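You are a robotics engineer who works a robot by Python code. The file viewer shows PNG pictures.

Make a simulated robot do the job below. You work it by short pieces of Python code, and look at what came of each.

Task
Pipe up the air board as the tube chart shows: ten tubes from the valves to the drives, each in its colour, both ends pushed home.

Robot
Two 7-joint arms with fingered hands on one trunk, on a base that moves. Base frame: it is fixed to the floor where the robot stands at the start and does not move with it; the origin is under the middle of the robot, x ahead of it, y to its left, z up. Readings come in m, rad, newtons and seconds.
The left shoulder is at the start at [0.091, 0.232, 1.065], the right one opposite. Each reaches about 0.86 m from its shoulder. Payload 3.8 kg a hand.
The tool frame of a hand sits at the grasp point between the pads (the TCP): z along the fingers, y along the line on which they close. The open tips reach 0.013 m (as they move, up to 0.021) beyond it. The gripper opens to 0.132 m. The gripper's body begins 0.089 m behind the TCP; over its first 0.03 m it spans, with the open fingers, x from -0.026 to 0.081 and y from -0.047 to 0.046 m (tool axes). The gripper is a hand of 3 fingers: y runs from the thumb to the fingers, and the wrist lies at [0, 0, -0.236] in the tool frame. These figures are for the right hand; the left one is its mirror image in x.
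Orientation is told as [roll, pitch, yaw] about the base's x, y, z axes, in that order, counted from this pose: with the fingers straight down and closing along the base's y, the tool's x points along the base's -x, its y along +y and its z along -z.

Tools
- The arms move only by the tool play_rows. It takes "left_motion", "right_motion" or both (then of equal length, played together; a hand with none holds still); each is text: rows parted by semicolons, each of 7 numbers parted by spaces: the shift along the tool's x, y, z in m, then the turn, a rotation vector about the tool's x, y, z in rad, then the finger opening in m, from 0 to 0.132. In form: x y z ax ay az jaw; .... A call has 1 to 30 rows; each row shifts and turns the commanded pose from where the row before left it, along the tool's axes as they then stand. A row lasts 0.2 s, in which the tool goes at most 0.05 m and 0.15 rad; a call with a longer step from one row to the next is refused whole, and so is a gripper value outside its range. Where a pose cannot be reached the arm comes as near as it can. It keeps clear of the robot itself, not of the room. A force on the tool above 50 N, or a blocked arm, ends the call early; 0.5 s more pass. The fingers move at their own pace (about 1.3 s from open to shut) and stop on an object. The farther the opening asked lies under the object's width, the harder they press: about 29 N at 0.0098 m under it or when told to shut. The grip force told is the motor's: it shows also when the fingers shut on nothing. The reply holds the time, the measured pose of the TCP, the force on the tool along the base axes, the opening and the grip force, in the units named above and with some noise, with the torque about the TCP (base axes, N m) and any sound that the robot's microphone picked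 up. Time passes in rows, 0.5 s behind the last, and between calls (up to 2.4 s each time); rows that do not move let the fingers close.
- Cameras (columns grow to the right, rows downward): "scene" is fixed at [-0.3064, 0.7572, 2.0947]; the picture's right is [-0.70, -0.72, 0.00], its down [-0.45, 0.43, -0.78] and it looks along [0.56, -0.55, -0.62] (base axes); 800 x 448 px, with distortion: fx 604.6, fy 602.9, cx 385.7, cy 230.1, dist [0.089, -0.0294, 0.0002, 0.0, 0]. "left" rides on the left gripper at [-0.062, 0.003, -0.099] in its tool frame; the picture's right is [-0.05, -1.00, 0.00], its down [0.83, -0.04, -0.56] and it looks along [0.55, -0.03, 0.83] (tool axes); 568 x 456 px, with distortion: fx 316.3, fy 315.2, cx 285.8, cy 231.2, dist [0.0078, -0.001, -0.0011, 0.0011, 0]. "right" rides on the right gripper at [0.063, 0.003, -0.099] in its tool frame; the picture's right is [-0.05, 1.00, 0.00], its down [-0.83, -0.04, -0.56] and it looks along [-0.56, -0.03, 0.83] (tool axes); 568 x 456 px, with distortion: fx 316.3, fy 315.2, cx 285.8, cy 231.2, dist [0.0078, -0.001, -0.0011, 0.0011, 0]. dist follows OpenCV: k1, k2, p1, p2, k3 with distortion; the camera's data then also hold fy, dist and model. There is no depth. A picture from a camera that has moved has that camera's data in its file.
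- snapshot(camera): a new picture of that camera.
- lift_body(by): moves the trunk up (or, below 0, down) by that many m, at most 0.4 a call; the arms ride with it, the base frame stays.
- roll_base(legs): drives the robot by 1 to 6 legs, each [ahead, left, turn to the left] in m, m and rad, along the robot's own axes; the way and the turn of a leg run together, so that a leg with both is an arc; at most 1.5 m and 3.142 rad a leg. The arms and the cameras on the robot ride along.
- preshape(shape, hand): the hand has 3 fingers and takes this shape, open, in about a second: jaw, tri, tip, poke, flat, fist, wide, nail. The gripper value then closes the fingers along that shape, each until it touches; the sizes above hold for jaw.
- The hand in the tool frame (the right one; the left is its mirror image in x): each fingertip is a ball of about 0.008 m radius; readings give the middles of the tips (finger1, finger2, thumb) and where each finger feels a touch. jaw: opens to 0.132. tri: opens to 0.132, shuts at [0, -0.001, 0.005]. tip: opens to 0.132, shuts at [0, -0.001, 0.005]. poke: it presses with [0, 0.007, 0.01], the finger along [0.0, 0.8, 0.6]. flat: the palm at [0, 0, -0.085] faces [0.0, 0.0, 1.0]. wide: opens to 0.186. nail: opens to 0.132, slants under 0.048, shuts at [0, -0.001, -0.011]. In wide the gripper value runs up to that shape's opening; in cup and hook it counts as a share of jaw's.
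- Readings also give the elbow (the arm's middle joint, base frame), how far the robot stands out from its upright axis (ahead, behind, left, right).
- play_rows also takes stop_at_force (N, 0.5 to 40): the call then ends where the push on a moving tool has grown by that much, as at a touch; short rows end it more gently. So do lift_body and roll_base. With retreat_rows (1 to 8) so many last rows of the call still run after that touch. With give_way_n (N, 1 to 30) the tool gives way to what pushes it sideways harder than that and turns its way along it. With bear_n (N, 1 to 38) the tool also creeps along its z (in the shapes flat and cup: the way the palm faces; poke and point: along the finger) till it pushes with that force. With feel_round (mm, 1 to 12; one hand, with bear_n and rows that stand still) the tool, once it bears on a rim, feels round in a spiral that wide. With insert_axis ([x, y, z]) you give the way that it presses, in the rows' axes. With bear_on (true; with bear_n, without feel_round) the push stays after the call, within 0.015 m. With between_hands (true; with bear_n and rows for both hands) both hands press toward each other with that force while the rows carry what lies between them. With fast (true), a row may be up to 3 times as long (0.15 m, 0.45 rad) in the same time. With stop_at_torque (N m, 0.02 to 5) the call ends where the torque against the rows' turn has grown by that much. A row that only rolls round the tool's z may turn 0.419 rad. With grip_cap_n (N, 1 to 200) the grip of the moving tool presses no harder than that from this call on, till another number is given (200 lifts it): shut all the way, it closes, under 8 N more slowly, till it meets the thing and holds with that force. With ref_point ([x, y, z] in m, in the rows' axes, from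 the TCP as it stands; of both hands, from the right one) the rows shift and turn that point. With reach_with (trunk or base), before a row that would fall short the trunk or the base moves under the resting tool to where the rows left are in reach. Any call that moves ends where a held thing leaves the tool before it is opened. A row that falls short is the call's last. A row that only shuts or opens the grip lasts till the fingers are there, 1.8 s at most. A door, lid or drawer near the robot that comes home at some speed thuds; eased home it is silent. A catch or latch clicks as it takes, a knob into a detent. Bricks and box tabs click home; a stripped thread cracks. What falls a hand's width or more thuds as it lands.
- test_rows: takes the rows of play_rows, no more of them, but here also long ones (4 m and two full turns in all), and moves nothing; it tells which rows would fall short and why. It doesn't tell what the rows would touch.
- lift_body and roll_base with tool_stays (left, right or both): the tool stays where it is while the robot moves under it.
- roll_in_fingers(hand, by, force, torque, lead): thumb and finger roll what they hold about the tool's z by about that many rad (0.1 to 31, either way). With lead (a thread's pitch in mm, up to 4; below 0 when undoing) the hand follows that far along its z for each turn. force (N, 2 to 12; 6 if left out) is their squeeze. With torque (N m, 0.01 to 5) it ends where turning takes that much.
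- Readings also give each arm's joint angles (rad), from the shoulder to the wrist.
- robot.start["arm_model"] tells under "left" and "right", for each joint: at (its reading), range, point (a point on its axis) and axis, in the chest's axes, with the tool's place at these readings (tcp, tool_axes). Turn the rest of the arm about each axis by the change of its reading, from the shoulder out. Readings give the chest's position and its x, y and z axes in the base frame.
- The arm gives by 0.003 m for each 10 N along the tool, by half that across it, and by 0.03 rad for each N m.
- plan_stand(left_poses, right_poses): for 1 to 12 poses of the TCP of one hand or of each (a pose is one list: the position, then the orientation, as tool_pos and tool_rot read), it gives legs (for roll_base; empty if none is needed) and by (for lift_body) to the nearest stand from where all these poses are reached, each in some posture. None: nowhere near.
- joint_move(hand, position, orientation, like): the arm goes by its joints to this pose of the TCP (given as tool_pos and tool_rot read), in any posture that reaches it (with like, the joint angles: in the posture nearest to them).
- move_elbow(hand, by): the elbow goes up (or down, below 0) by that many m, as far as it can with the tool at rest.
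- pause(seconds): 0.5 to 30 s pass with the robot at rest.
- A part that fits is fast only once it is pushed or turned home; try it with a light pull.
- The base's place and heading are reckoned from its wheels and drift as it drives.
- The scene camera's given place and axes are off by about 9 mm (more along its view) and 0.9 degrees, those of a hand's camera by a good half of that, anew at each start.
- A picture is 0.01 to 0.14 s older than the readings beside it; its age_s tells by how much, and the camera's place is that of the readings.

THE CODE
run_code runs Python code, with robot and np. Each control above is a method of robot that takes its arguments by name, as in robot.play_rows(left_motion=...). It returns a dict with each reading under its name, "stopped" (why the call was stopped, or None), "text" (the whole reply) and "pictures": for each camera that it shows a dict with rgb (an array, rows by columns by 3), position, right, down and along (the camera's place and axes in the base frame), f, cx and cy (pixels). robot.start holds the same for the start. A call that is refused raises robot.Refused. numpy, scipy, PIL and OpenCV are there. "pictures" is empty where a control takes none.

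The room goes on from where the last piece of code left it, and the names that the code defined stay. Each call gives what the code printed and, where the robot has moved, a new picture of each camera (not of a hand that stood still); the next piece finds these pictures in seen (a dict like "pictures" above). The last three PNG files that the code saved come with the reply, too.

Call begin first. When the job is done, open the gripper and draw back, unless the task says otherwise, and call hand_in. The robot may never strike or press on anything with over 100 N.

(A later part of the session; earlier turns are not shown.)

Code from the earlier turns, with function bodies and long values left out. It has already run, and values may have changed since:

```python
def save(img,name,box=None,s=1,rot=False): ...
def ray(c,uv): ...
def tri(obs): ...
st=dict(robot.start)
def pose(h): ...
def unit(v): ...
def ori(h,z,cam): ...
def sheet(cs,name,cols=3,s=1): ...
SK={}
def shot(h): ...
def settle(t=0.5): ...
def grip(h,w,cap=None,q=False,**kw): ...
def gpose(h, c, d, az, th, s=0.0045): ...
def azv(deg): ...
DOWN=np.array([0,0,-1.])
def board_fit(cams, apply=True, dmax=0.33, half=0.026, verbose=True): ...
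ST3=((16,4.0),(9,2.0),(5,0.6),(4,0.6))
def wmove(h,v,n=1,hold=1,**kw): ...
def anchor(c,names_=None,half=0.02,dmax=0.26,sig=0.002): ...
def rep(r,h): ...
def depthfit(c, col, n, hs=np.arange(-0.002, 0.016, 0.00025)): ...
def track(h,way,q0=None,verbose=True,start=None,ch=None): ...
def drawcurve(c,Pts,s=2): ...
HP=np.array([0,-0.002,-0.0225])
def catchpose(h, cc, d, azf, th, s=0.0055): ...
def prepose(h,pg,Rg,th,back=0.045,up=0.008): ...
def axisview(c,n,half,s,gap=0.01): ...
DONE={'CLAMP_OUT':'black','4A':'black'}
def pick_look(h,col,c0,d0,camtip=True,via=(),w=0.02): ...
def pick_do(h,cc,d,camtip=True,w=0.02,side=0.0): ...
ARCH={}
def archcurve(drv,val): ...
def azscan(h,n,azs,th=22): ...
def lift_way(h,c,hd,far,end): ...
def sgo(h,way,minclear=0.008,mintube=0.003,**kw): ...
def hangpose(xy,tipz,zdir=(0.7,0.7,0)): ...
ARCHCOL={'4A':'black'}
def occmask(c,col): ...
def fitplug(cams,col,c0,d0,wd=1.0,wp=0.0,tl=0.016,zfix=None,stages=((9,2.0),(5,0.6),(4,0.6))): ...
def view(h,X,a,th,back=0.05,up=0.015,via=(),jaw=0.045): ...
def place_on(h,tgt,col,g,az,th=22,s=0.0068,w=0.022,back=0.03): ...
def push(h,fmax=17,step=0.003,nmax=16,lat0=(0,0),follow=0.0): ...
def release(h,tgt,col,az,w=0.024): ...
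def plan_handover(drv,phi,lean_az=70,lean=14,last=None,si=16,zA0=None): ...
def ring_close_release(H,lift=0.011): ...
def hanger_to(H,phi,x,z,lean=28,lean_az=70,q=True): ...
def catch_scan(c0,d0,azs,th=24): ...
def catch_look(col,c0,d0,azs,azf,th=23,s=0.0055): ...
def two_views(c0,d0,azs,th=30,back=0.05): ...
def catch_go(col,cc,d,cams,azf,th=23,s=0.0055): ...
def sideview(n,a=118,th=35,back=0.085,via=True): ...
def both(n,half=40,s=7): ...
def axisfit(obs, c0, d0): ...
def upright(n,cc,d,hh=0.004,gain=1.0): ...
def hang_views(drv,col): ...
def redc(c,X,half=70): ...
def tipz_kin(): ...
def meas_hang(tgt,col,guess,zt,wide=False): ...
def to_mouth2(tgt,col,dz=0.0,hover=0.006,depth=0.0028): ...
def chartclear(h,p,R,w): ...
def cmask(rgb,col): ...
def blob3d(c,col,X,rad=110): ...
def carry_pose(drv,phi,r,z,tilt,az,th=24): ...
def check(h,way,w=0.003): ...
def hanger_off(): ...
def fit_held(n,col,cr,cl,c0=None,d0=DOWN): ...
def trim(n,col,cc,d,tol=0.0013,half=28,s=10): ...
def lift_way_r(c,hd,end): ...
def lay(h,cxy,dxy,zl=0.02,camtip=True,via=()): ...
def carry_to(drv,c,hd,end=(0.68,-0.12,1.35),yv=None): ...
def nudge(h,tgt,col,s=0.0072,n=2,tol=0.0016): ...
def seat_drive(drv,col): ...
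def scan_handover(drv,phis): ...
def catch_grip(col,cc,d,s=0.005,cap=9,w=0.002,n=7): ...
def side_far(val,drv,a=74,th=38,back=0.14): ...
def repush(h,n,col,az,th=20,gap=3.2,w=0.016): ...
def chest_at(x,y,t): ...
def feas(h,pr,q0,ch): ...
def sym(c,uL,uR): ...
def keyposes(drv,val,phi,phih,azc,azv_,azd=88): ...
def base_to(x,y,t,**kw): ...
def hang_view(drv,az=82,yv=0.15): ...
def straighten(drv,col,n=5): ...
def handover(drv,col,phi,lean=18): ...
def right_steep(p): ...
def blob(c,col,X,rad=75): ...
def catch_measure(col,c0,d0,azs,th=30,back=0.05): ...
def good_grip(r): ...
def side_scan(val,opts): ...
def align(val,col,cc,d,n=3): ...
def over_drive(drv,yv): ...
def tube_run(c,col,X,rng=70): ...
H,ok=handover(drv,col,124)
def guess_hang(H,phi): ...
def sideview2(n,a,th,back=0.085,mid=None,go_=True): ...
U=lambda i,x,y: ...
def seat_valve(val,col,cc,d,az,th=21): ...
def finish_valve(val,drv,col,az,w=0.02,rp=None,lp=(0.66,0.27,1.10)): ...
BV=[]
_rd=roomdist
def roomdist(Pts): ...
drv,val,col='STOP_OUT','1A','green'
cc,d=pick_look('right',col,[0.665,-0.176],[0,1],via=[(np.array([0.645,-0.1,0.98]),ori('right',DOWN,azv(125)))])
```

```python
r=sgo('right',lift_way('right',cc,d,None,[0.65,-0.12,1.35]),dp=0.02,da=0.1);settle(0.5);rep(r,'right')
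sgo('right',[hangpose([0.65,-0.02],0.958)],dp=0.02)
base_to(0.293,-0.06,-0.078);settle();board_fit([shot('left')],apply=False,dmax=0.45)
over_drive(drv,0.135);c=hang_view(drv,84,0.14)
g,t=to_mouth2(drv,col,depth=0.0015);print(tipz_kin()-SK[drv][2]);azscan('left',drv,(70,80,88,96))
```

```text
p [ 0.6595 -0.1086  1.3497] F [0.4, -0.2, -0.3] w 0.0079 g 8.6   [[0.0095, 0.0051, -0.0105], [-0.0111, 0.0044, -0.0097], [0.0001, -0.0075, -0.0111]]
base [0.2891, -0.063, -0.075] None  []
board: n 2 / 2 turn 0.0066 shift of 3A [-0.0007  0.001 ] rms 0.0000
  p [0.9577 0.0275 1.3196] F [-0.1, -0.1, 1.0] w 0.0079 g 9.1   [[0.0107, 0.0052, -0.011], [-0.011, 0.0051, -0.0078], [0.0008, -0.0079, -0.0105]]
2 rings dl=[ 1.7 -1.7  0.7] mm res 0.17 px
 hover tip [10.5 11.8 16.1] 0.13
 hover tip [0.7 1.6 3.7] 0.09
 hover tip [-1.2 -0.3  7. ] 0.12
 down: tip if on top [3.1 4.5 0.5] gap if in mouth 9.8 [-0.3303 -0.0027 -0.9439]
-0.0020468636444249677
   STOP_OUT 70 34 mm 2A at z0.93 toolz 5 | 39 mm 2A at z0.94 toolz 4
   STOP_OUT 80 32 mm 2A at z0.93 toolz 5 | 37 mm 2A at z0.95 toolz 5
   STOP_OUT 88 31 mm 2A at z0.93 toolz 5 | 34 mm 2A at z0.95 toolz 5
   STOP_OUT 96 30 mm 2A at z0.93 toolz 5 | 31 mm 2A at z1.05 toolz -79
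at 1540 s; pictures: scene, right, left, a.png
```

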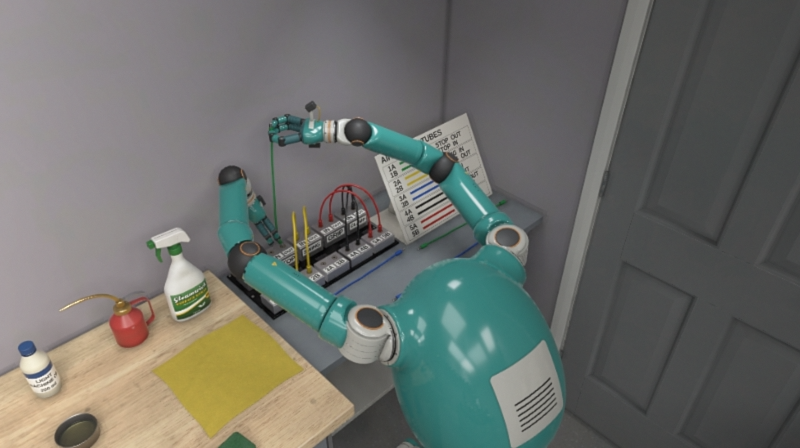

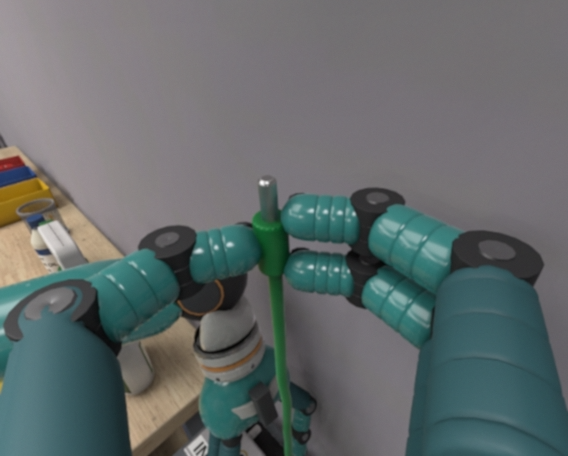

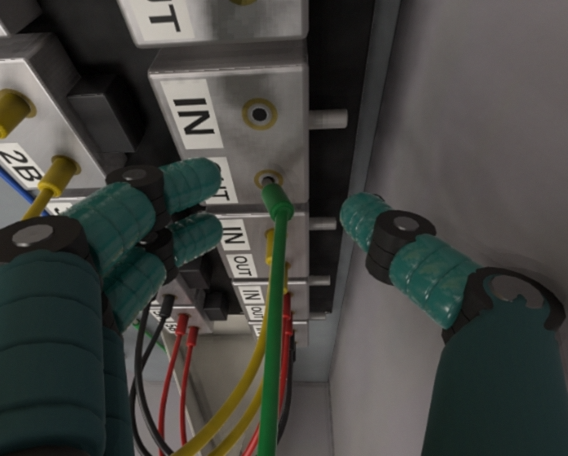

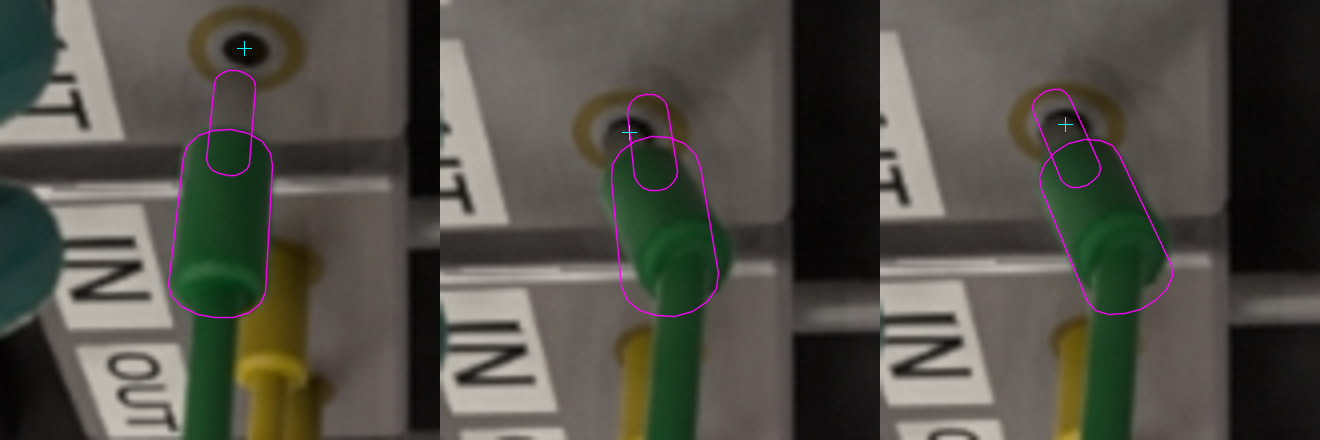

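```python
wmove('right',[0,0,0.003],2,2);settle()
g,d2=straighten(drv,col)
```

```text
gap 14.5 [ 0.0138  0.0029 -0.9999] kin 0.0010 tip [-0.1 -1.5 -3.1]
 gap 12.4 [-0.0212  0.0036 -0.9998] kin 0.0002 tip [ 0.1 -1.7 -4.7]
at 1543 s; pictures: scene, a.png
```

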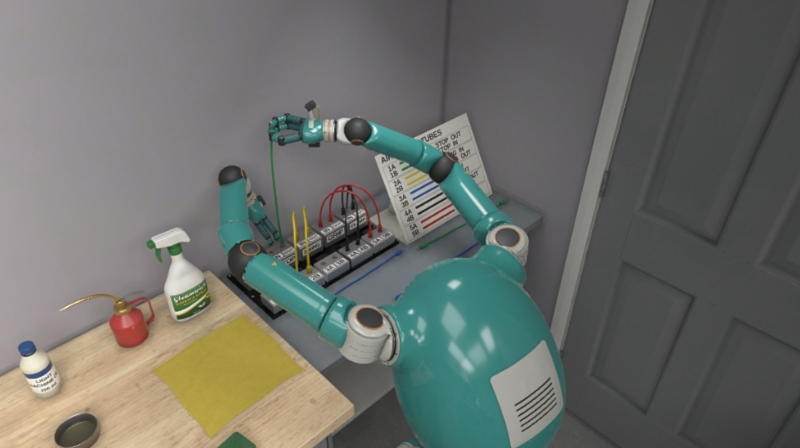

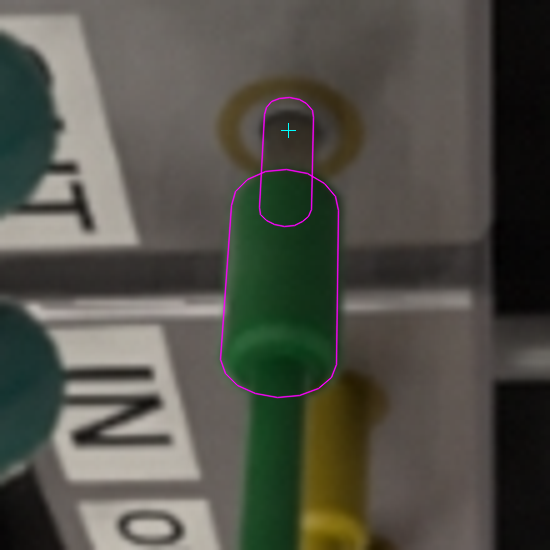

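```python
def seat_drive(drv,col,az=88):
    r=grip('left',0.002,cap=10,q=True);r=grip('left',0.002,q=True);rep(r,'left')
    c=anchor(shot('left'));g,c2,d2=depthfit(c,col,drv);side=azv(az-90);t=d2@side;print(' gripped gap %.1f'%g,d2);im0=axisview(c,drv,55,4,0.0135)
    if abs(t)>0.025: wmove('left',side*np.clip(t*0.035,-0.002,0.002),1,2)
    sn=push('left',follow=0.016)
    if sn:
        im,g=release('left',drv,col,az);save(np.hstack([im0,im]),'b.png');DONE[drv]=col
    else: save(np.hstack([im0,axisview(anchor(shot('left')),drv,55,4,0.0135)]),'b.png')
    return sn
im,g=place_on('left',drv,col,13.4,88,s=0.0062);g,d2=straighten(drv,col)
g,d2=nudge('left',drv,col,s=0.0062);print(d2)
if 11.5<g<14.5 and d2[2]<-0.996: sn=seat_drive(drv,col)
```

```text
hand error [-2.2  0.8 -0.7] gap 10.7 [-0.0329  0.1047 -0.994 ] 3 rings dl=[ 0.3 -2.4  0.1] mm res 0.22 px
 gap 10.7 [-0.0332  0.1062 -0.9938] kin 0.0001 tip [ 0.6 -2.  -6.8]
 gap 11.9 [ 0.0149  0.1927 -0.9811] kin 0.0017 tip [ 0.2 -2.  -4.8]
 gap 12.9 [ 0.0206  0.2559 -0.9665] kin 0.0023 tip [ 0.1 -2.4 -3.9]
 gap 15.2 [ 0.0232  0.2993 -0.9539] kin 0.0040 tip [ 0.1 -4.4 -1.9]
 gap 16.7 [ 0.0345  0.3245 -0.9453] kin 0.0046 tip [-0.3 -4.9 -0.8]
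 off [ 9.8 -1.6 -1. ] gap 18.1
 off [1.1 1.7 1.7] gap 17.4
 off [-0.4 -1.4 -0.8] gap 17.8
[ 0.0287  0.3058 -0.9517]
at 1559 s; pictures: scene, right, left, a.png
```

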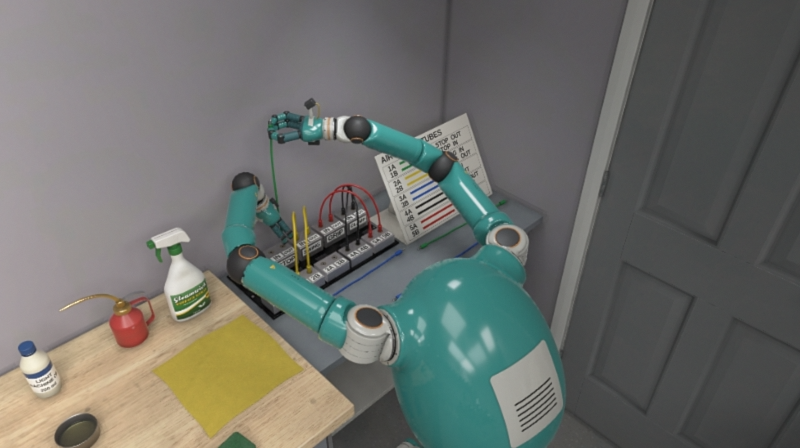

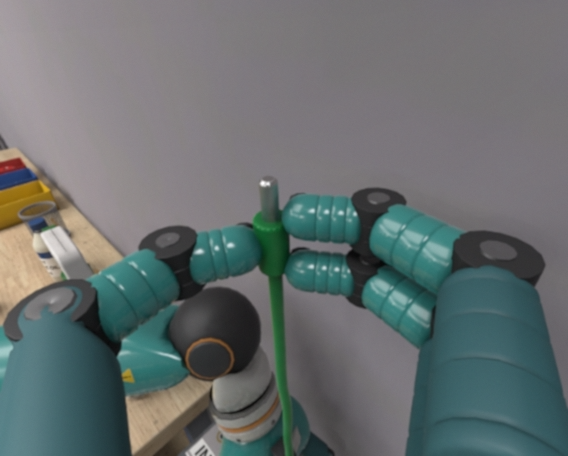

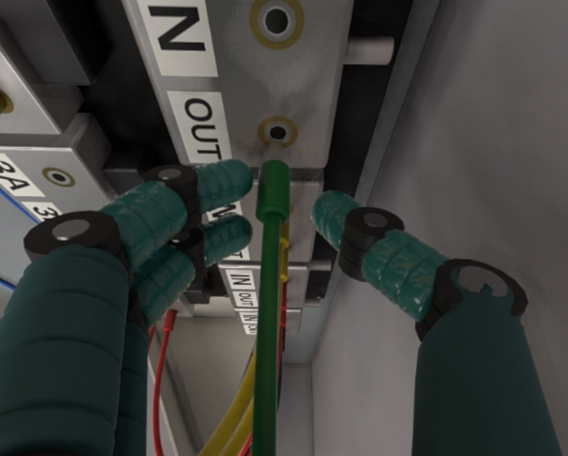

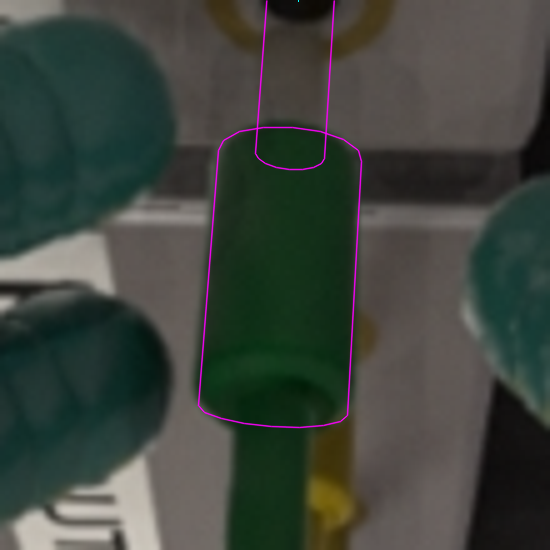

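```python
c0=SK[drv]+[0,0,0.038];c=view('left',c0,84,18,0.04,0.01)
wmove('right',[0,0,0.004],2,2);settle()
g,t=to_mouth2(drv,col,dz=-0.002,depth=0.0016);print(tipz_kin()-SK[drv][2])
```

```text
2 rings dl=[ 2.  -0.5  0.6] mm res 0.04 px
 hover tip [-2.6 -2.3  8.1] 0.10
 hover tip [-1.2 -2.4  5.6] 0.08
 hover tip [0.5 0.2 6.2] 0.08
 down: tip if on top [1.2 1.7 0.1] gap if in mouth 11.2 [-0.0654  0.0038 -0.9979]
0.0005574271657046159
at 1568 s; pictures: scene, right, left, a.png
```

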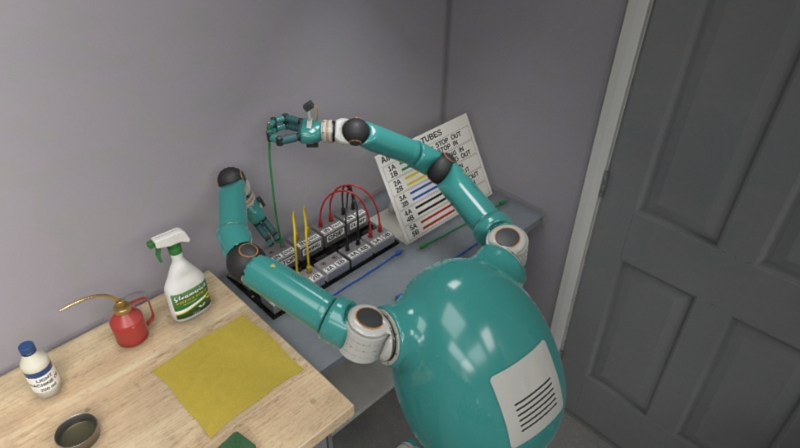

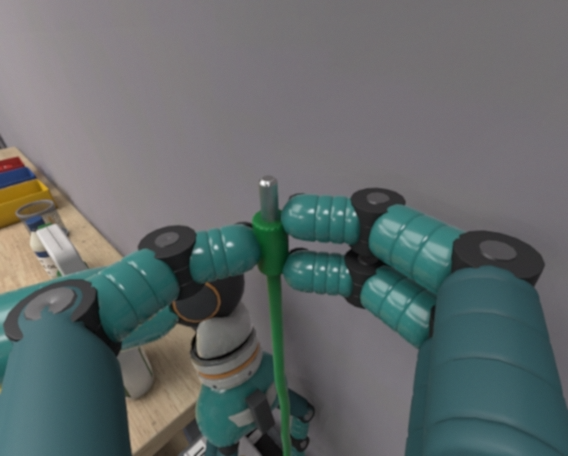

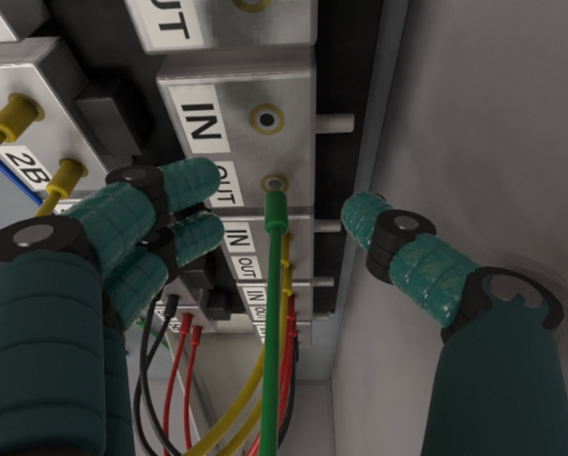

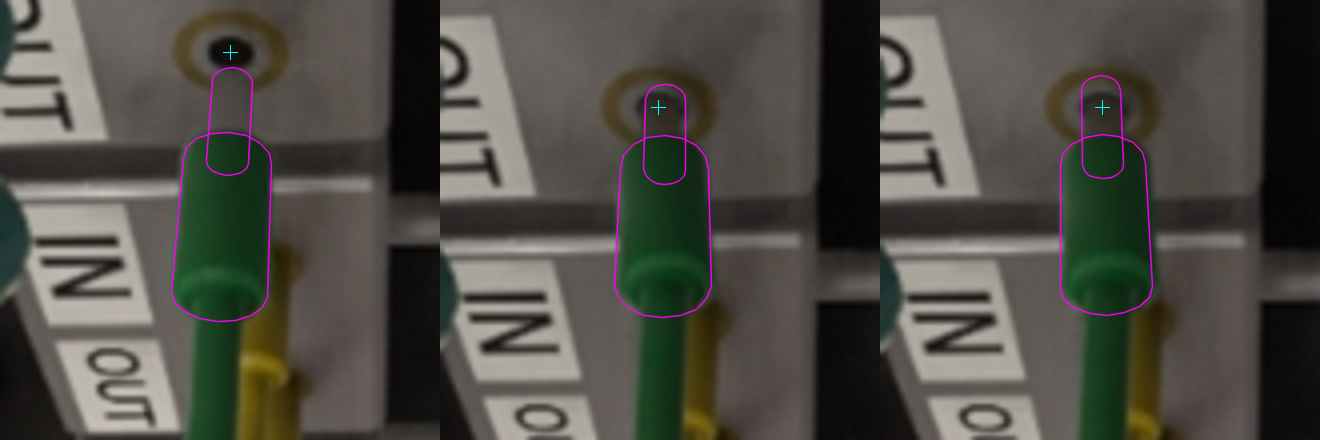

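```python
wmove('right',[0,0,0.001],1,2);settle();print(tipz_kin()-SK[drv][2])
def hand_on(h,tgt,g,az,th=22,s=0.0062,bias=(0,0,0),n=4):
    pg,Rg=gpose(h,SK[tgt]+[0,0,g*1e-3+0.011]+np.array(bias),DOWN,azv(az),np.radians(th),s)
    for i in range(n):
        c=anchor(shot(h));err=c['tp']-pg;print(' hand error',np.round(err*1000,1),c['anch'])
        if np.abs(err).max()<0.0012 or i==n-1: break
        wmove(h,-err*0.85,1,2);settle()
    return c
im,g=place_on('left',drv,col,13.4,88,s=0.0062);c=hand_on('left',drv,13.4,88,bias=(0.0006,0,0));print(tipz_kin()-SK[drv][2])
save(axisview(c,drv,55,6,0.0134),'a.png')
```

```text
0.0012570837412536617
 hand error [-0.9 -1.8 -1.6] gap 12.0 [-0.0111  0.0849 -0.9963] 3 rings dl=[ 0.8 -2.   0.3] mm res 0.18 px
 hand error [-1.5 -1.8 -1.6] 3 rings dl=[ 0.8 -2.   0.3] mm res 0.18 px
 hand error [ 0.8  0.3 -0.6] 3 rings dl=[ 0.9 -2.1 -0.3] mm res 0.27 px
0.0012574676560731524
at 1577 s; pictures: scene, left, a.png
```

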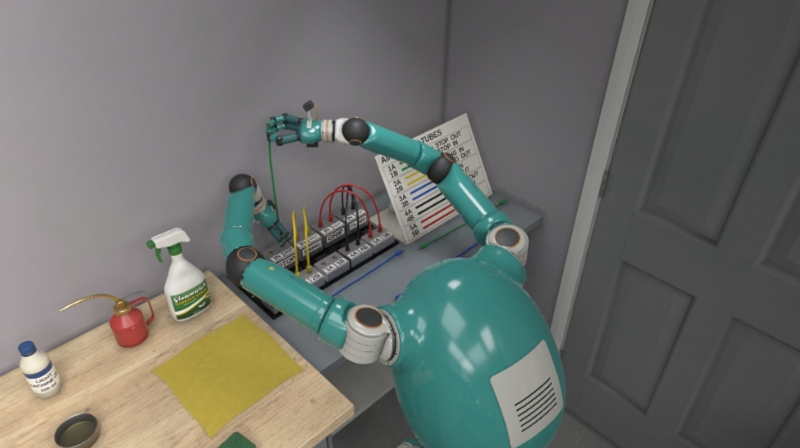

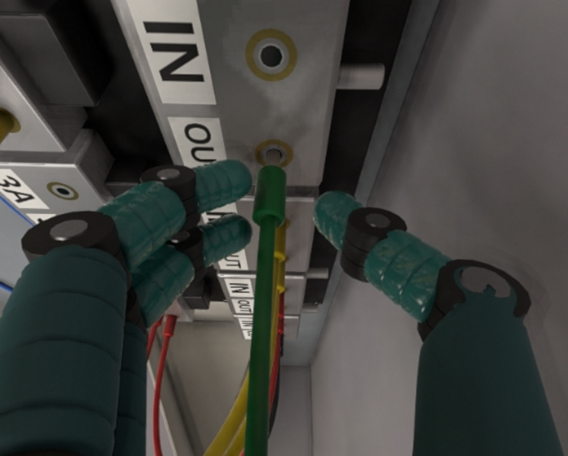

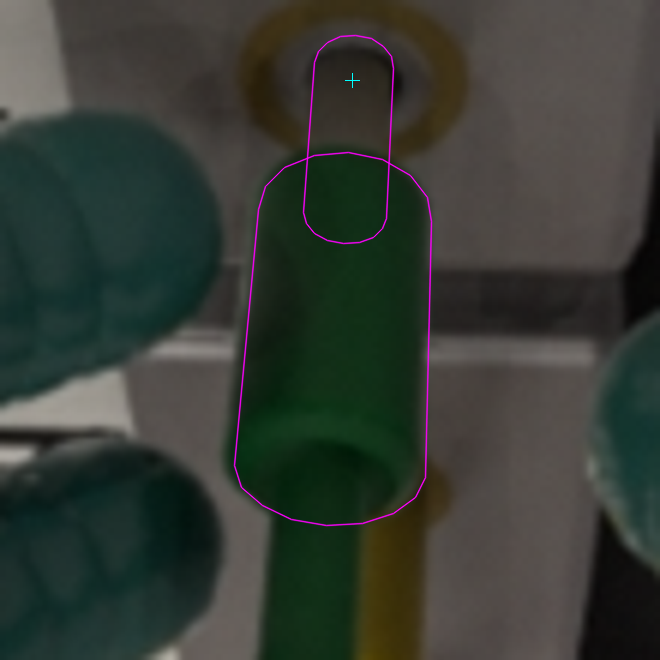

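```python
sn=seat_drive(drv,col)
```

```text
p [0.95   0.0216 0.946 ] F [-0.81, 0.55, 0.5] w 0.0025 g 10.0   [[-0.0065, 0.0079, 0.0139], [0.007, 0.0071, 0.0039], [0.0008, -0.002, 0.0036]]
 gripped gap 13.6 [-0.0034  0.0036 -1.    ]
 push -0:4N, -3:3N, -7:3N, -7:7N, -9:10N, -10:12N, -11:14N, -15:13N snap, -16:17N | side [0.6 0.9] w 2.9
 final gap 0.3 [ 0.0069  0.0122 -0.9999] 1 rings dl=[-0.  -0.4  0.4] mm res 0.01 px
at 1591 s; pictures: scene, right, left, b.png
```

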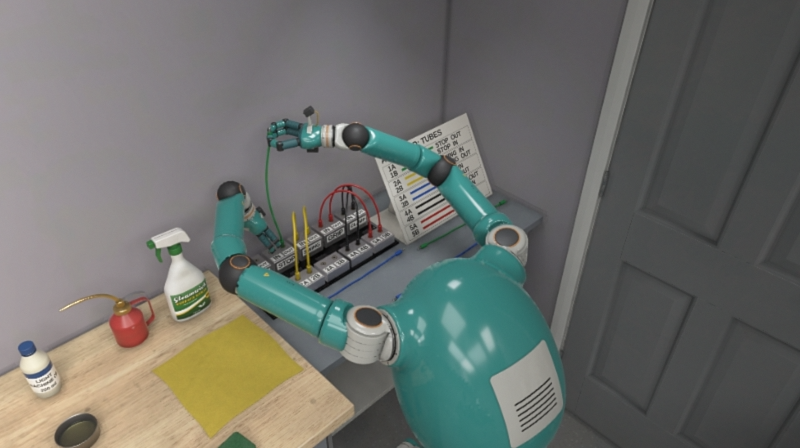

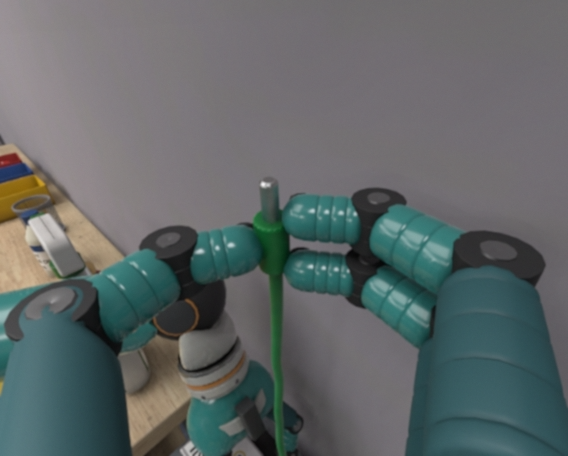

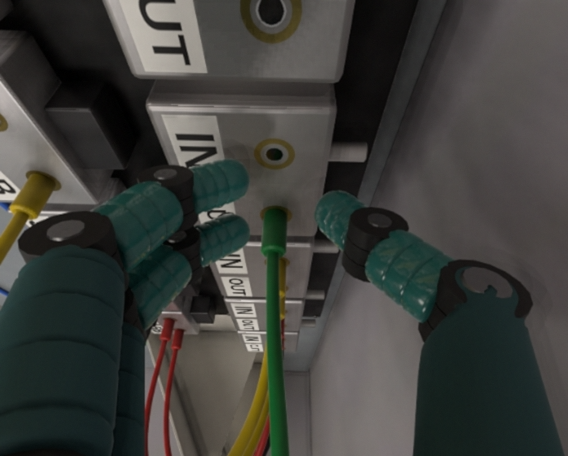

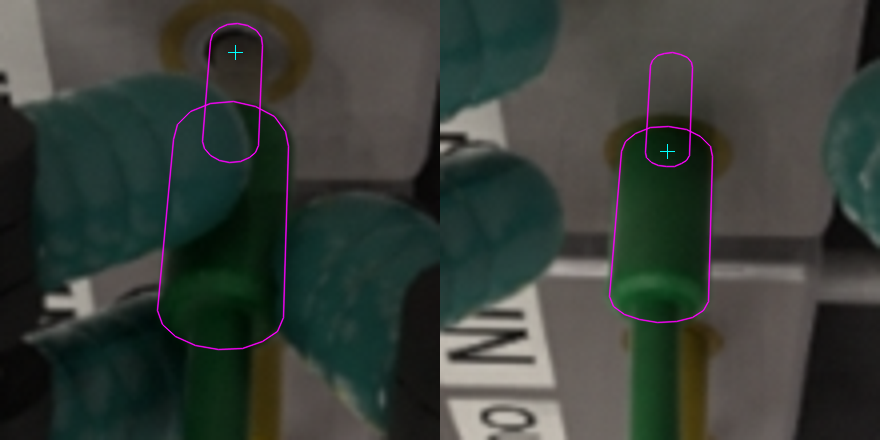

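```python
def left_away2(q,z=(0.15,-0.3,-1),cam=(0.6,1,0)):
    p,R=pose('left');way=[(p+[0,0.02,0.04],R),(np.array(q,float),ori('left',z,cam))];track('left',way)
    sgo('left',way,jaw=0.05,mintube=-0.002,minclear=0.02)
left_away2([0.95,0.16,1.13]);scan_handover(drv,(122,128,134))
```

```text
track left margin 0.21 err 0.0000 clear 0.044 fore-back [ 2.46  1.1  -1.41  0.81 -1.16  1.79 -0.13] [0.66 0.29 1.21]
track right margin 0.58 err 0.0000 clear 0.069 cam-bench [ 2.13  0.2  -1.42  1.62 -0.04 -1.24  0.94] [ 0.68 -0.21  1.06]
122 every row is in reach (np.float64(0.07680778504869713), '2A at z0.99 toolz -112') (np.float64(0.018373664111367333), '2A at z1.05 toolz 4')
track right margin 0.67 err 0.0000 clear 0.079 cam-bench [ 2.09  0.29 -1.41  1.75 -0.06 -1.17  0.93] [ 0.69 -0.24  1.06]
128 every row is in reach (np.float64(0.0704457220493998), '2A at z0.98 toolz -68') (np.float64(0.011796151479537994), '2A at z1.05 toolz 4')
track right margin 0.64 err 0.0000 clear 0.072 upper-chart [ 2.05  0.39 -1.4   1.87 -0.08 -1.09  0.91] [ 0.69 -0.28  1.06]
134 every row is in reach (np.float64(0.060997340551955465), '2A at z0.98 toolz -56') (np.float64(0.005866586431451669), '2A at z1.05 toolz 4')
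at 1593 s; pictures: scene, right, left
```

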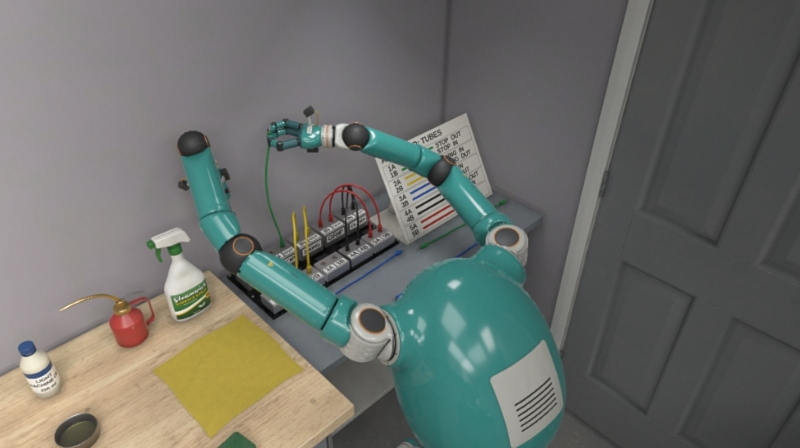

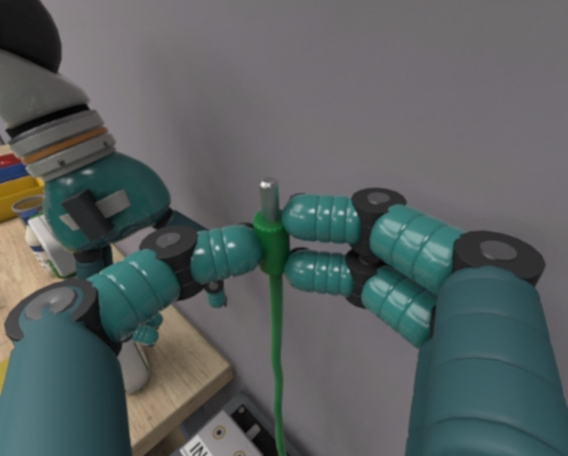

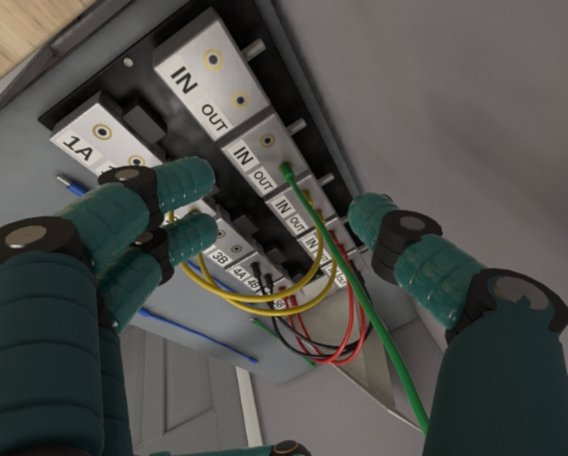

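```python
H,ok=handover(drv,col,130);print(ok)
```

```text
p [0.8145 0.1912 1.0318] F [0.0, 0.5, 0.3] w 0.0065 g 8.6   [[0.0096, 0.0056, -0.0096], [-0.011, 0.0047, -0.008], [0.0007, -0.0063, -0.01]]
track left margin 0.00 err 0.0088 clear 0.030 cam-back [ 2.54  0.9  -1.56  0.64 -0.93  1.96 -1.89] [0.68 0.22 1.22]
tubes (np.float64(0.0797263877550422), '2A at z1.05 toolz 4')
Traceback (most recent call last):
  File "code217", line 1, in <module>
    H,ok=handover(drv,col,130);print(ok)
         ~~~~~~~~^^^^^^^^^^^^^
  File "code180", line 3, in handover
    c=arch_and_ring(H);lat,w,runs,wexp=tube_run(c,col,H['W'][H['si']]);print('lat %.4f'%lat,w,runs,'%.1f'%wexp);ok=False
  File "code84", line 8, in arch_and_ring
    sgo('left',[(H['pre']+[0,0.05,0.01],ori('left',H['Rh'][:,2],[1,-0.3,0])),(H['pre'],H['Rh'])],jaw=0.045);settle()
    ~~~^^^^^^^^^^^^^^^^^^^^^^^^^^^^^^^^^^^^^^^^^^^^^^^^^^^^^^^^^^^^^^^^^^^^^^^^^^^^^^^^^^^^^^^^^^^^^^^^^^^^
  File "code79", line 9, in sgo
    if e>0.004 or cl[0]<minclear or tc[0]<mintube: track(h,way);print('tubes',tc);raise RuntimeError('path not safe')
                                                                                  ^^^^^^^^^^^^^^^^^^^^^^^^^^^^^^^^^^^
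RuntimeError: path not safe
at 1602 s; pictures: scene, right, left
```

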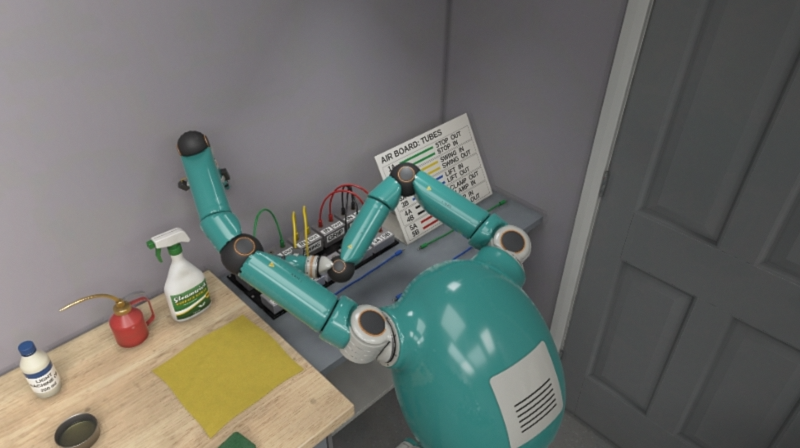

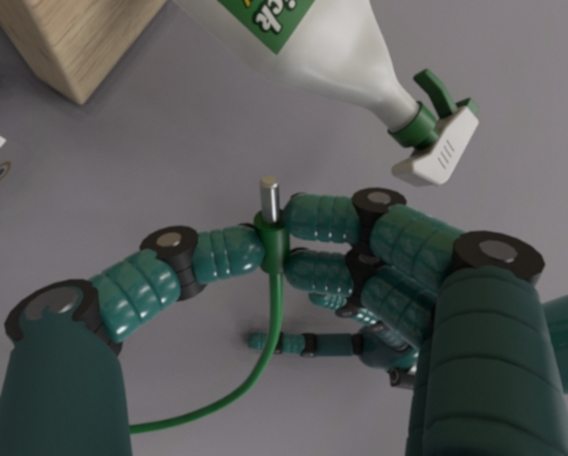

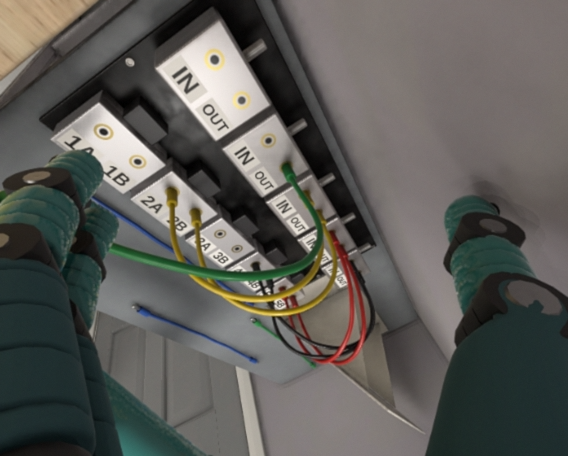

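```python
r=settle();print(r.get('left_touch'),r['left_mean force'])
grip('left',0.045,q=True)
def ring_pre(H,up=0.062):
    H['pre']=H['pr']-H['Rh'][:,2]*up
    way=[(H['pre']+[0.005,0.04,0.0],ori('left',H['Rh'][:,2]+[0,-0.08,0],[1,0,0])),(H['pre'],H['Rh'])];track('left',way)
    sgo('left',way,jaw=0.045);settle()
    c=shot('left');cr=shot('right');save(np.hstack([drawcurve(c,H['W'],1),drawcurve(cr,H['W'],1)]),'a.png');return c
def ring_in(H,col,c):
    lat,w,runs,wexp=tube_run(c,col,H['W'][H['si']]);print('lat %.4f'%lat,w,runs,'%.1f'%wexp);ok=False
    if abs(lat)<0.02 and abs(w-wexp)<3:
        Rh=H['Rh'];H['pr2']=H['pr']+Rh[:,1]*lat+Rh[:,2]*0.002
        sgo('left',[(H['pr2']-Rh[:,2]*0.052,Rh),(H['pr2'],Rh)],dp=0.015,mintube=-0.002);settle();c=shot('left')
        lat,w,runs,wexp=tube_run(c,col,H['pr2']+H['Rh']@[0,0,-0.035]);print('lat %.4f'%lat,w,runs,'%.1f'%wexp);ok=abs(lat)<0.008 and w>=19
    return ok
H=plan_handover(drv,130,lean=18,zA0=np.array([0.7,0.7,0]))
c=ring_pre(H);ok=ring_in(H,col,c);print(ok)
```

```text
[None, None, [-0.0053, -0.0802, 0.0116]] [-2.5, 0.76, -0.19]
track left margin 0.06 err 0.0001 clear 0.031 cam-back [ 2.51  0.93 -1.51  0.73 -0.95  1.92 -1.84] [0.68 0.24 1.22]
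lat 0.0205 14 [(14, 228.5)] 13.5
False
at 1609 s; pictures: scene, left, a.png
```

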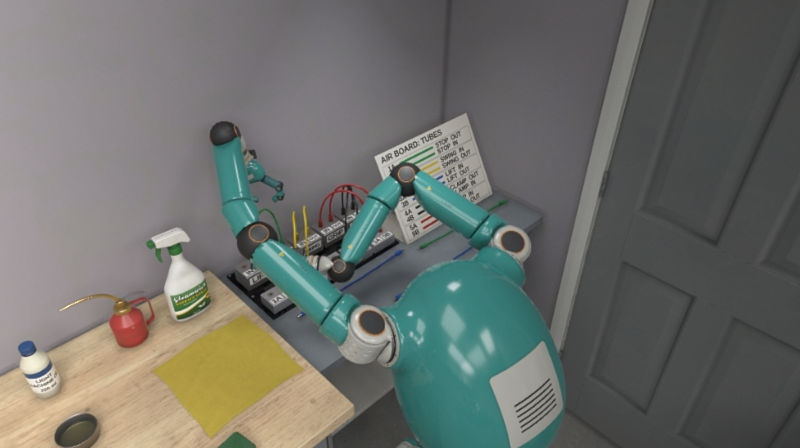

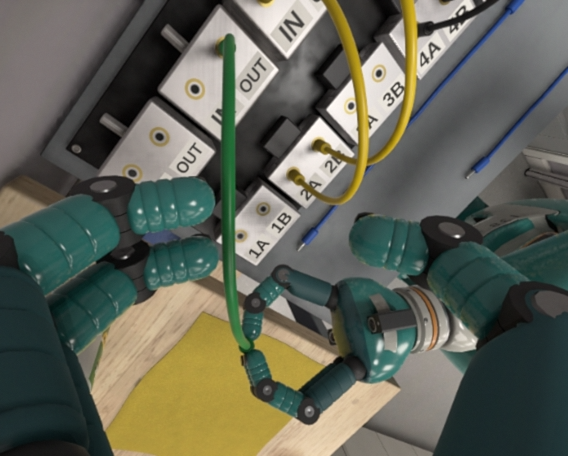

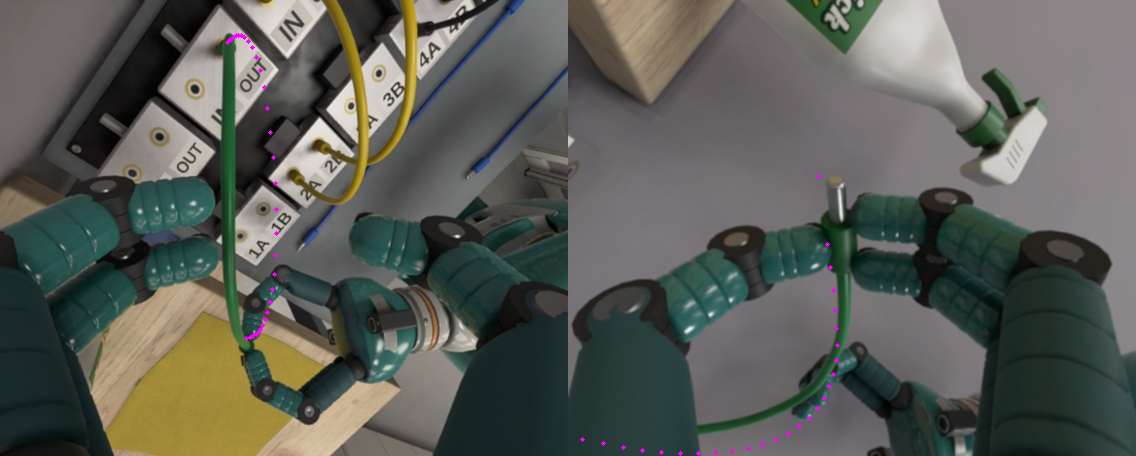

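```python
_rd2=roomdist
def roomdist(Pts):
    Pts=np.atleast_2d(Pts);out=_rd2(Pts);out['back']=1.032-Pts[:,0];return out
def ring_in(H,col,c,latmax=0.026):
    lat,w,runs,wexp=tube_run(c,col,H['W'][H['si']],80);print('lat %.4f'%lat,w,runs,'%.1f'%wexp);ok=False
    if abs(lat)<latmax and abs(w-wexp)<3:
        Rh=H['Rh'];H['pr2']=H['pr']+Rh[:,1]*lat+Rh[:,2]*0.002;way=[(H['pr2']-Rh[:,2]*0.052,Rh),(H['pr2'],Rh)];track('left',way)
        sgo('left',way,dp=0.015,mintube=-0.002,minclear=0.004);settle();c=shot('left')
        lat,w,runs,wexp=tube_run(c,col,H['pr2']+H['Rh']@[0,0,-0.035]);print('lat %.4f'%lat,w,runs,'%.1f'%wexp);ok=abs(lat)<0.008 and w>=19
    return ok
ok=ring_in(H,col,c);print(ok,st['left_mean force'])
```

```text
lat 0.0205 14 [(14, 228.5)] 13.5
track left margin 0.04 err 0.0001 clear 0.032 cam-back [ 2.35  0.99 -1.4   0.92 -1.03  1.8  -1.78] [0.69 0.26 1.18]
lat 0.0004 20 [(20, 286.5)] 21.3
Traceback (most recent call last):
  File "code219", line 11, in <module>
    ok=ring_in(H,col,c);print(ok,st['left_mean force'])
                                 ~~^^^^^^^^^^^^^^^^^^^
KeyError: 'left_mean force'
at 1611 s; pictures: scene, left
```

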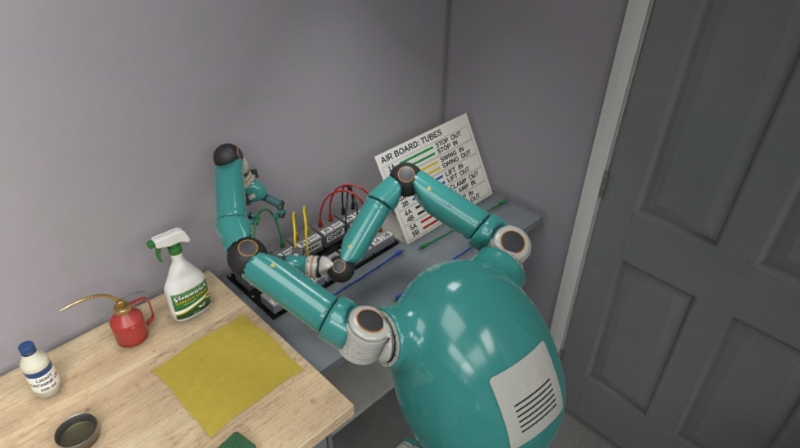

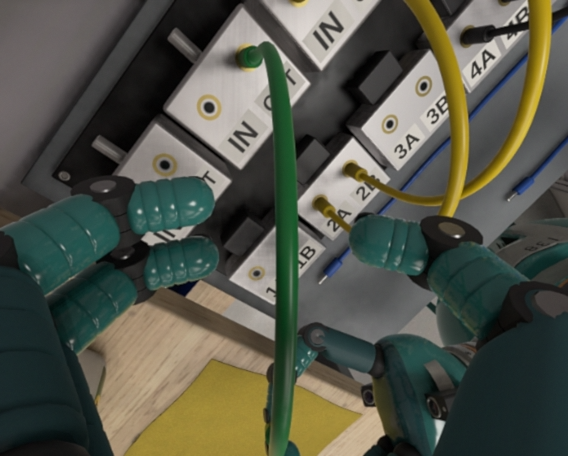

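```python
ring_close_release(H);a=shot('left');b=shot('right');sheet([a,b],'c.png',2)
right_steep((0.68,0.05,1.06))
hanger_to(H,153,0.09,0.148)
def guess_hang(H,phi):
    hp=pose('left')[0]+pose('left')[1]@HP;u=azv(phi-5);return hp+u*0.14+[0,0,-0.08],unit(u*0.69+DOWN*0.72)
c0,d0=guess_hang(H,153);print(c0,d0)
catch_scan(c0,d0,(180,195,215),27)
cams,cc,d,e=catch_measure(col,c0,d0,(185,222))
```

```text
ring w 0.0000 None
hanger clear (np.float64(0.0078027027390990085), '2A at z1.05 toolz 4')
[0.7492 0.1327 0.9994] [-0.5868  0.3667 -0.722 ]
track right margin 0.36 err 0.0000 clear 0.132 upper-chart [ 2.31  0.28 -1.06  1.08  1.91 -1.54 -0.18] [ 0.68 -0.22  1.13]
   180 every row is in reach (np.float64(0.0624395889985082), '2A at z1.00 toolz -45')
track right margin 0.37 err 0.0000 clear 0.104 upper-chart [ 2.23  0.35 -1.01  1.2   1.88 -1.45 -0.38] [ 0.68 -0.25  1.11]
   195 every row is in reach (np.float64(0.04909459318446331), '2A at z1.00 toolz -45')
track right margin 0.39 err 0.0000 clear 0.078 upper-chart [ 2.12  0.39 -0.94  1.29  1.89 -1.35 -0.7 ] [ 0.69 -0.28  1.08]
   215 every row is in reach (np.float64(0.03153841494931614), '2A at z0.99 toolz -45')
blob [0.7494 0.1382 0.9986] [0.0022 0.0022] fit [0.749  0.1396 0.9974] [-0.5517  0.4211 -0.7199] 0.17 ['1 rings dl=[0.2 0.5 0.2] mm res 0.01 px', '0 rings dl=[0. 0. 0.] mm res 0.00 px']
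at 1639 s; pictures: scene, right, left, c.png, b.png
```

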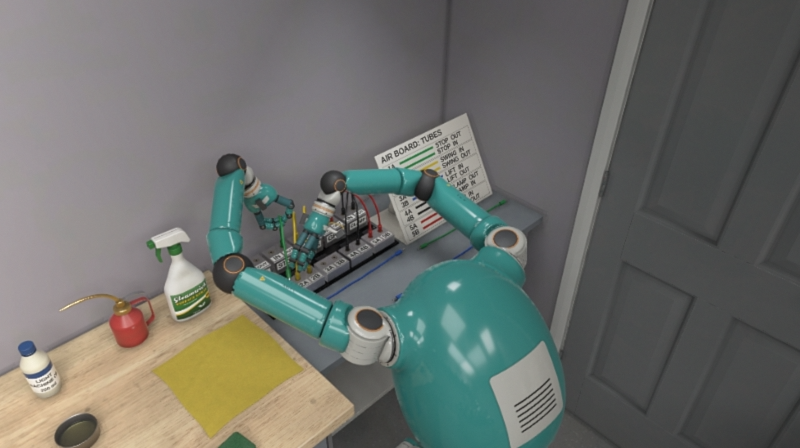

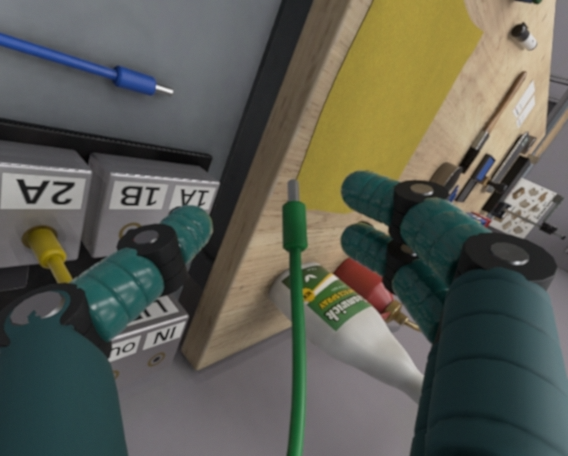

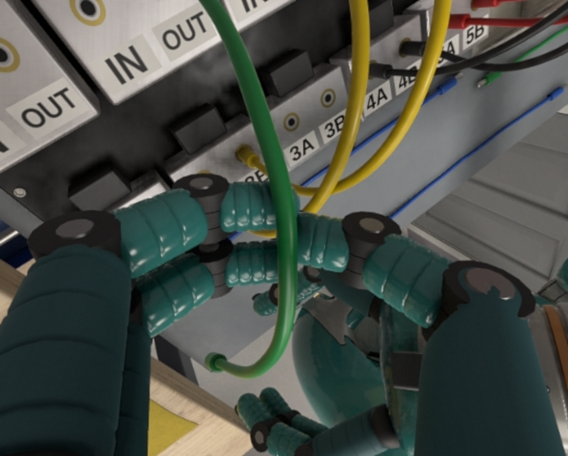

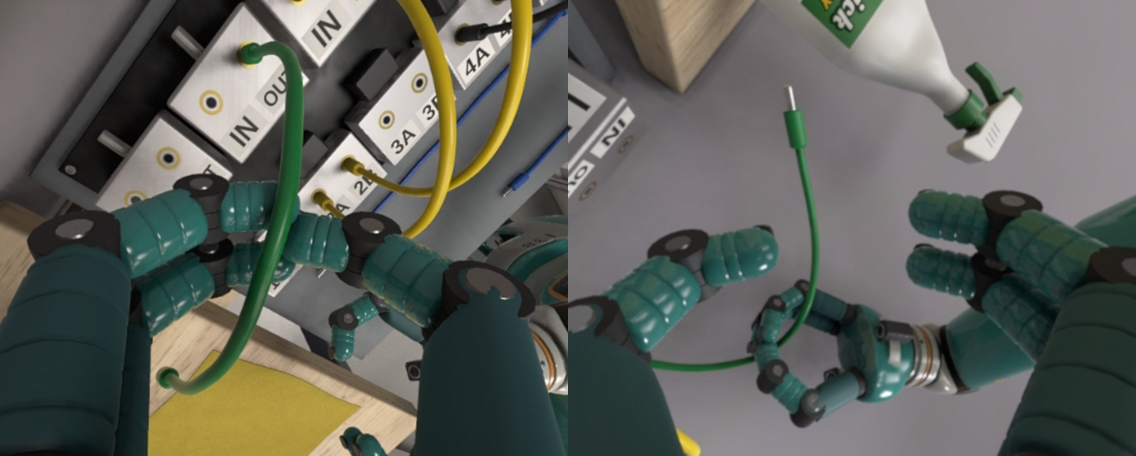

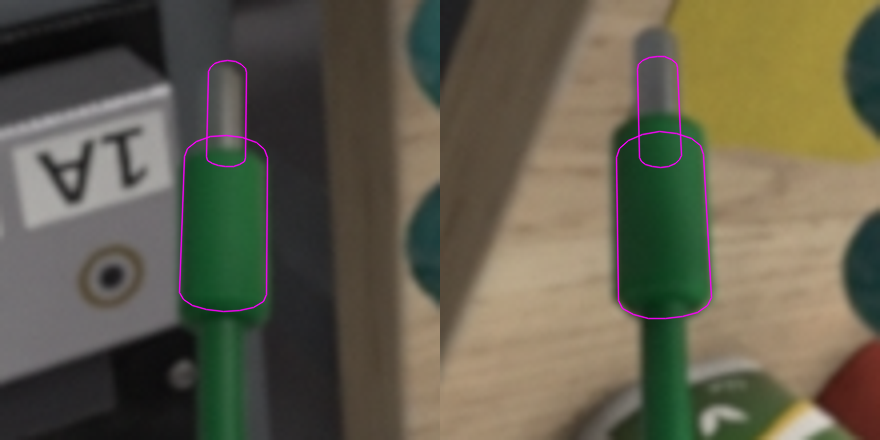

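```python
def refit(col,cc,d,az):
    pg,Rg=catchpose('right',cc,d,az,27)
    sgo('right',[prepose('right',pg,Rg,27,0.04)],jaw=0.045);settle(1.0);c=anchor(shot('right'),dmax=0.3)
    c1,u=blob3d(c,col,cc,60);o,dd=ray(c,u);c1=o+dd*((cc-o)@dd)
    c2,d2,e=fitplug([c],col,c1,d,wp=0.3,wd=4,stages=ST3);print(' refit',np.round((c2-cc)*1000,1),d2,'%.2f'%e);return c,c2,d2
c,cc,d=refit(col,cc,d,200)
q=catch_go(col,cc,d,[c],200,27,0.005)
r=catch_grip(col,cc,d);print(good_grip(r))
```

```text
refit [ -4.8 -12.1   2.5] [-0.5681  0.3773 -0.7314] 0.10
in hand [-0.4  0.   3.7] [0.5328 0.004  0.8462] fit shift [-1.9 -1.7 -1.6] 0.12 GP [0.     0.0027 0.0046]
 off [-0.1 -2.8 -1. ] 0.08
 off [ 0.  -0.8 -0. ] 0.09
  p [0.7464 0.1204 1.0059] F [0.04, 0.0, 0.32] w 0.0046 g 8.8   [[0.0076, 0.0063, 0.0076], [-0.0072, 0.0054, 0.0016], [0.0001, -0.0031, 0.0044]]
[[0.0121, 0.0098, 0.0048], [-0.0122, 0.0076, 0.0052], [-0.0005, -0.0104, 0.003]]
True
at 1656 s; pictures: scene, right, a.png
```

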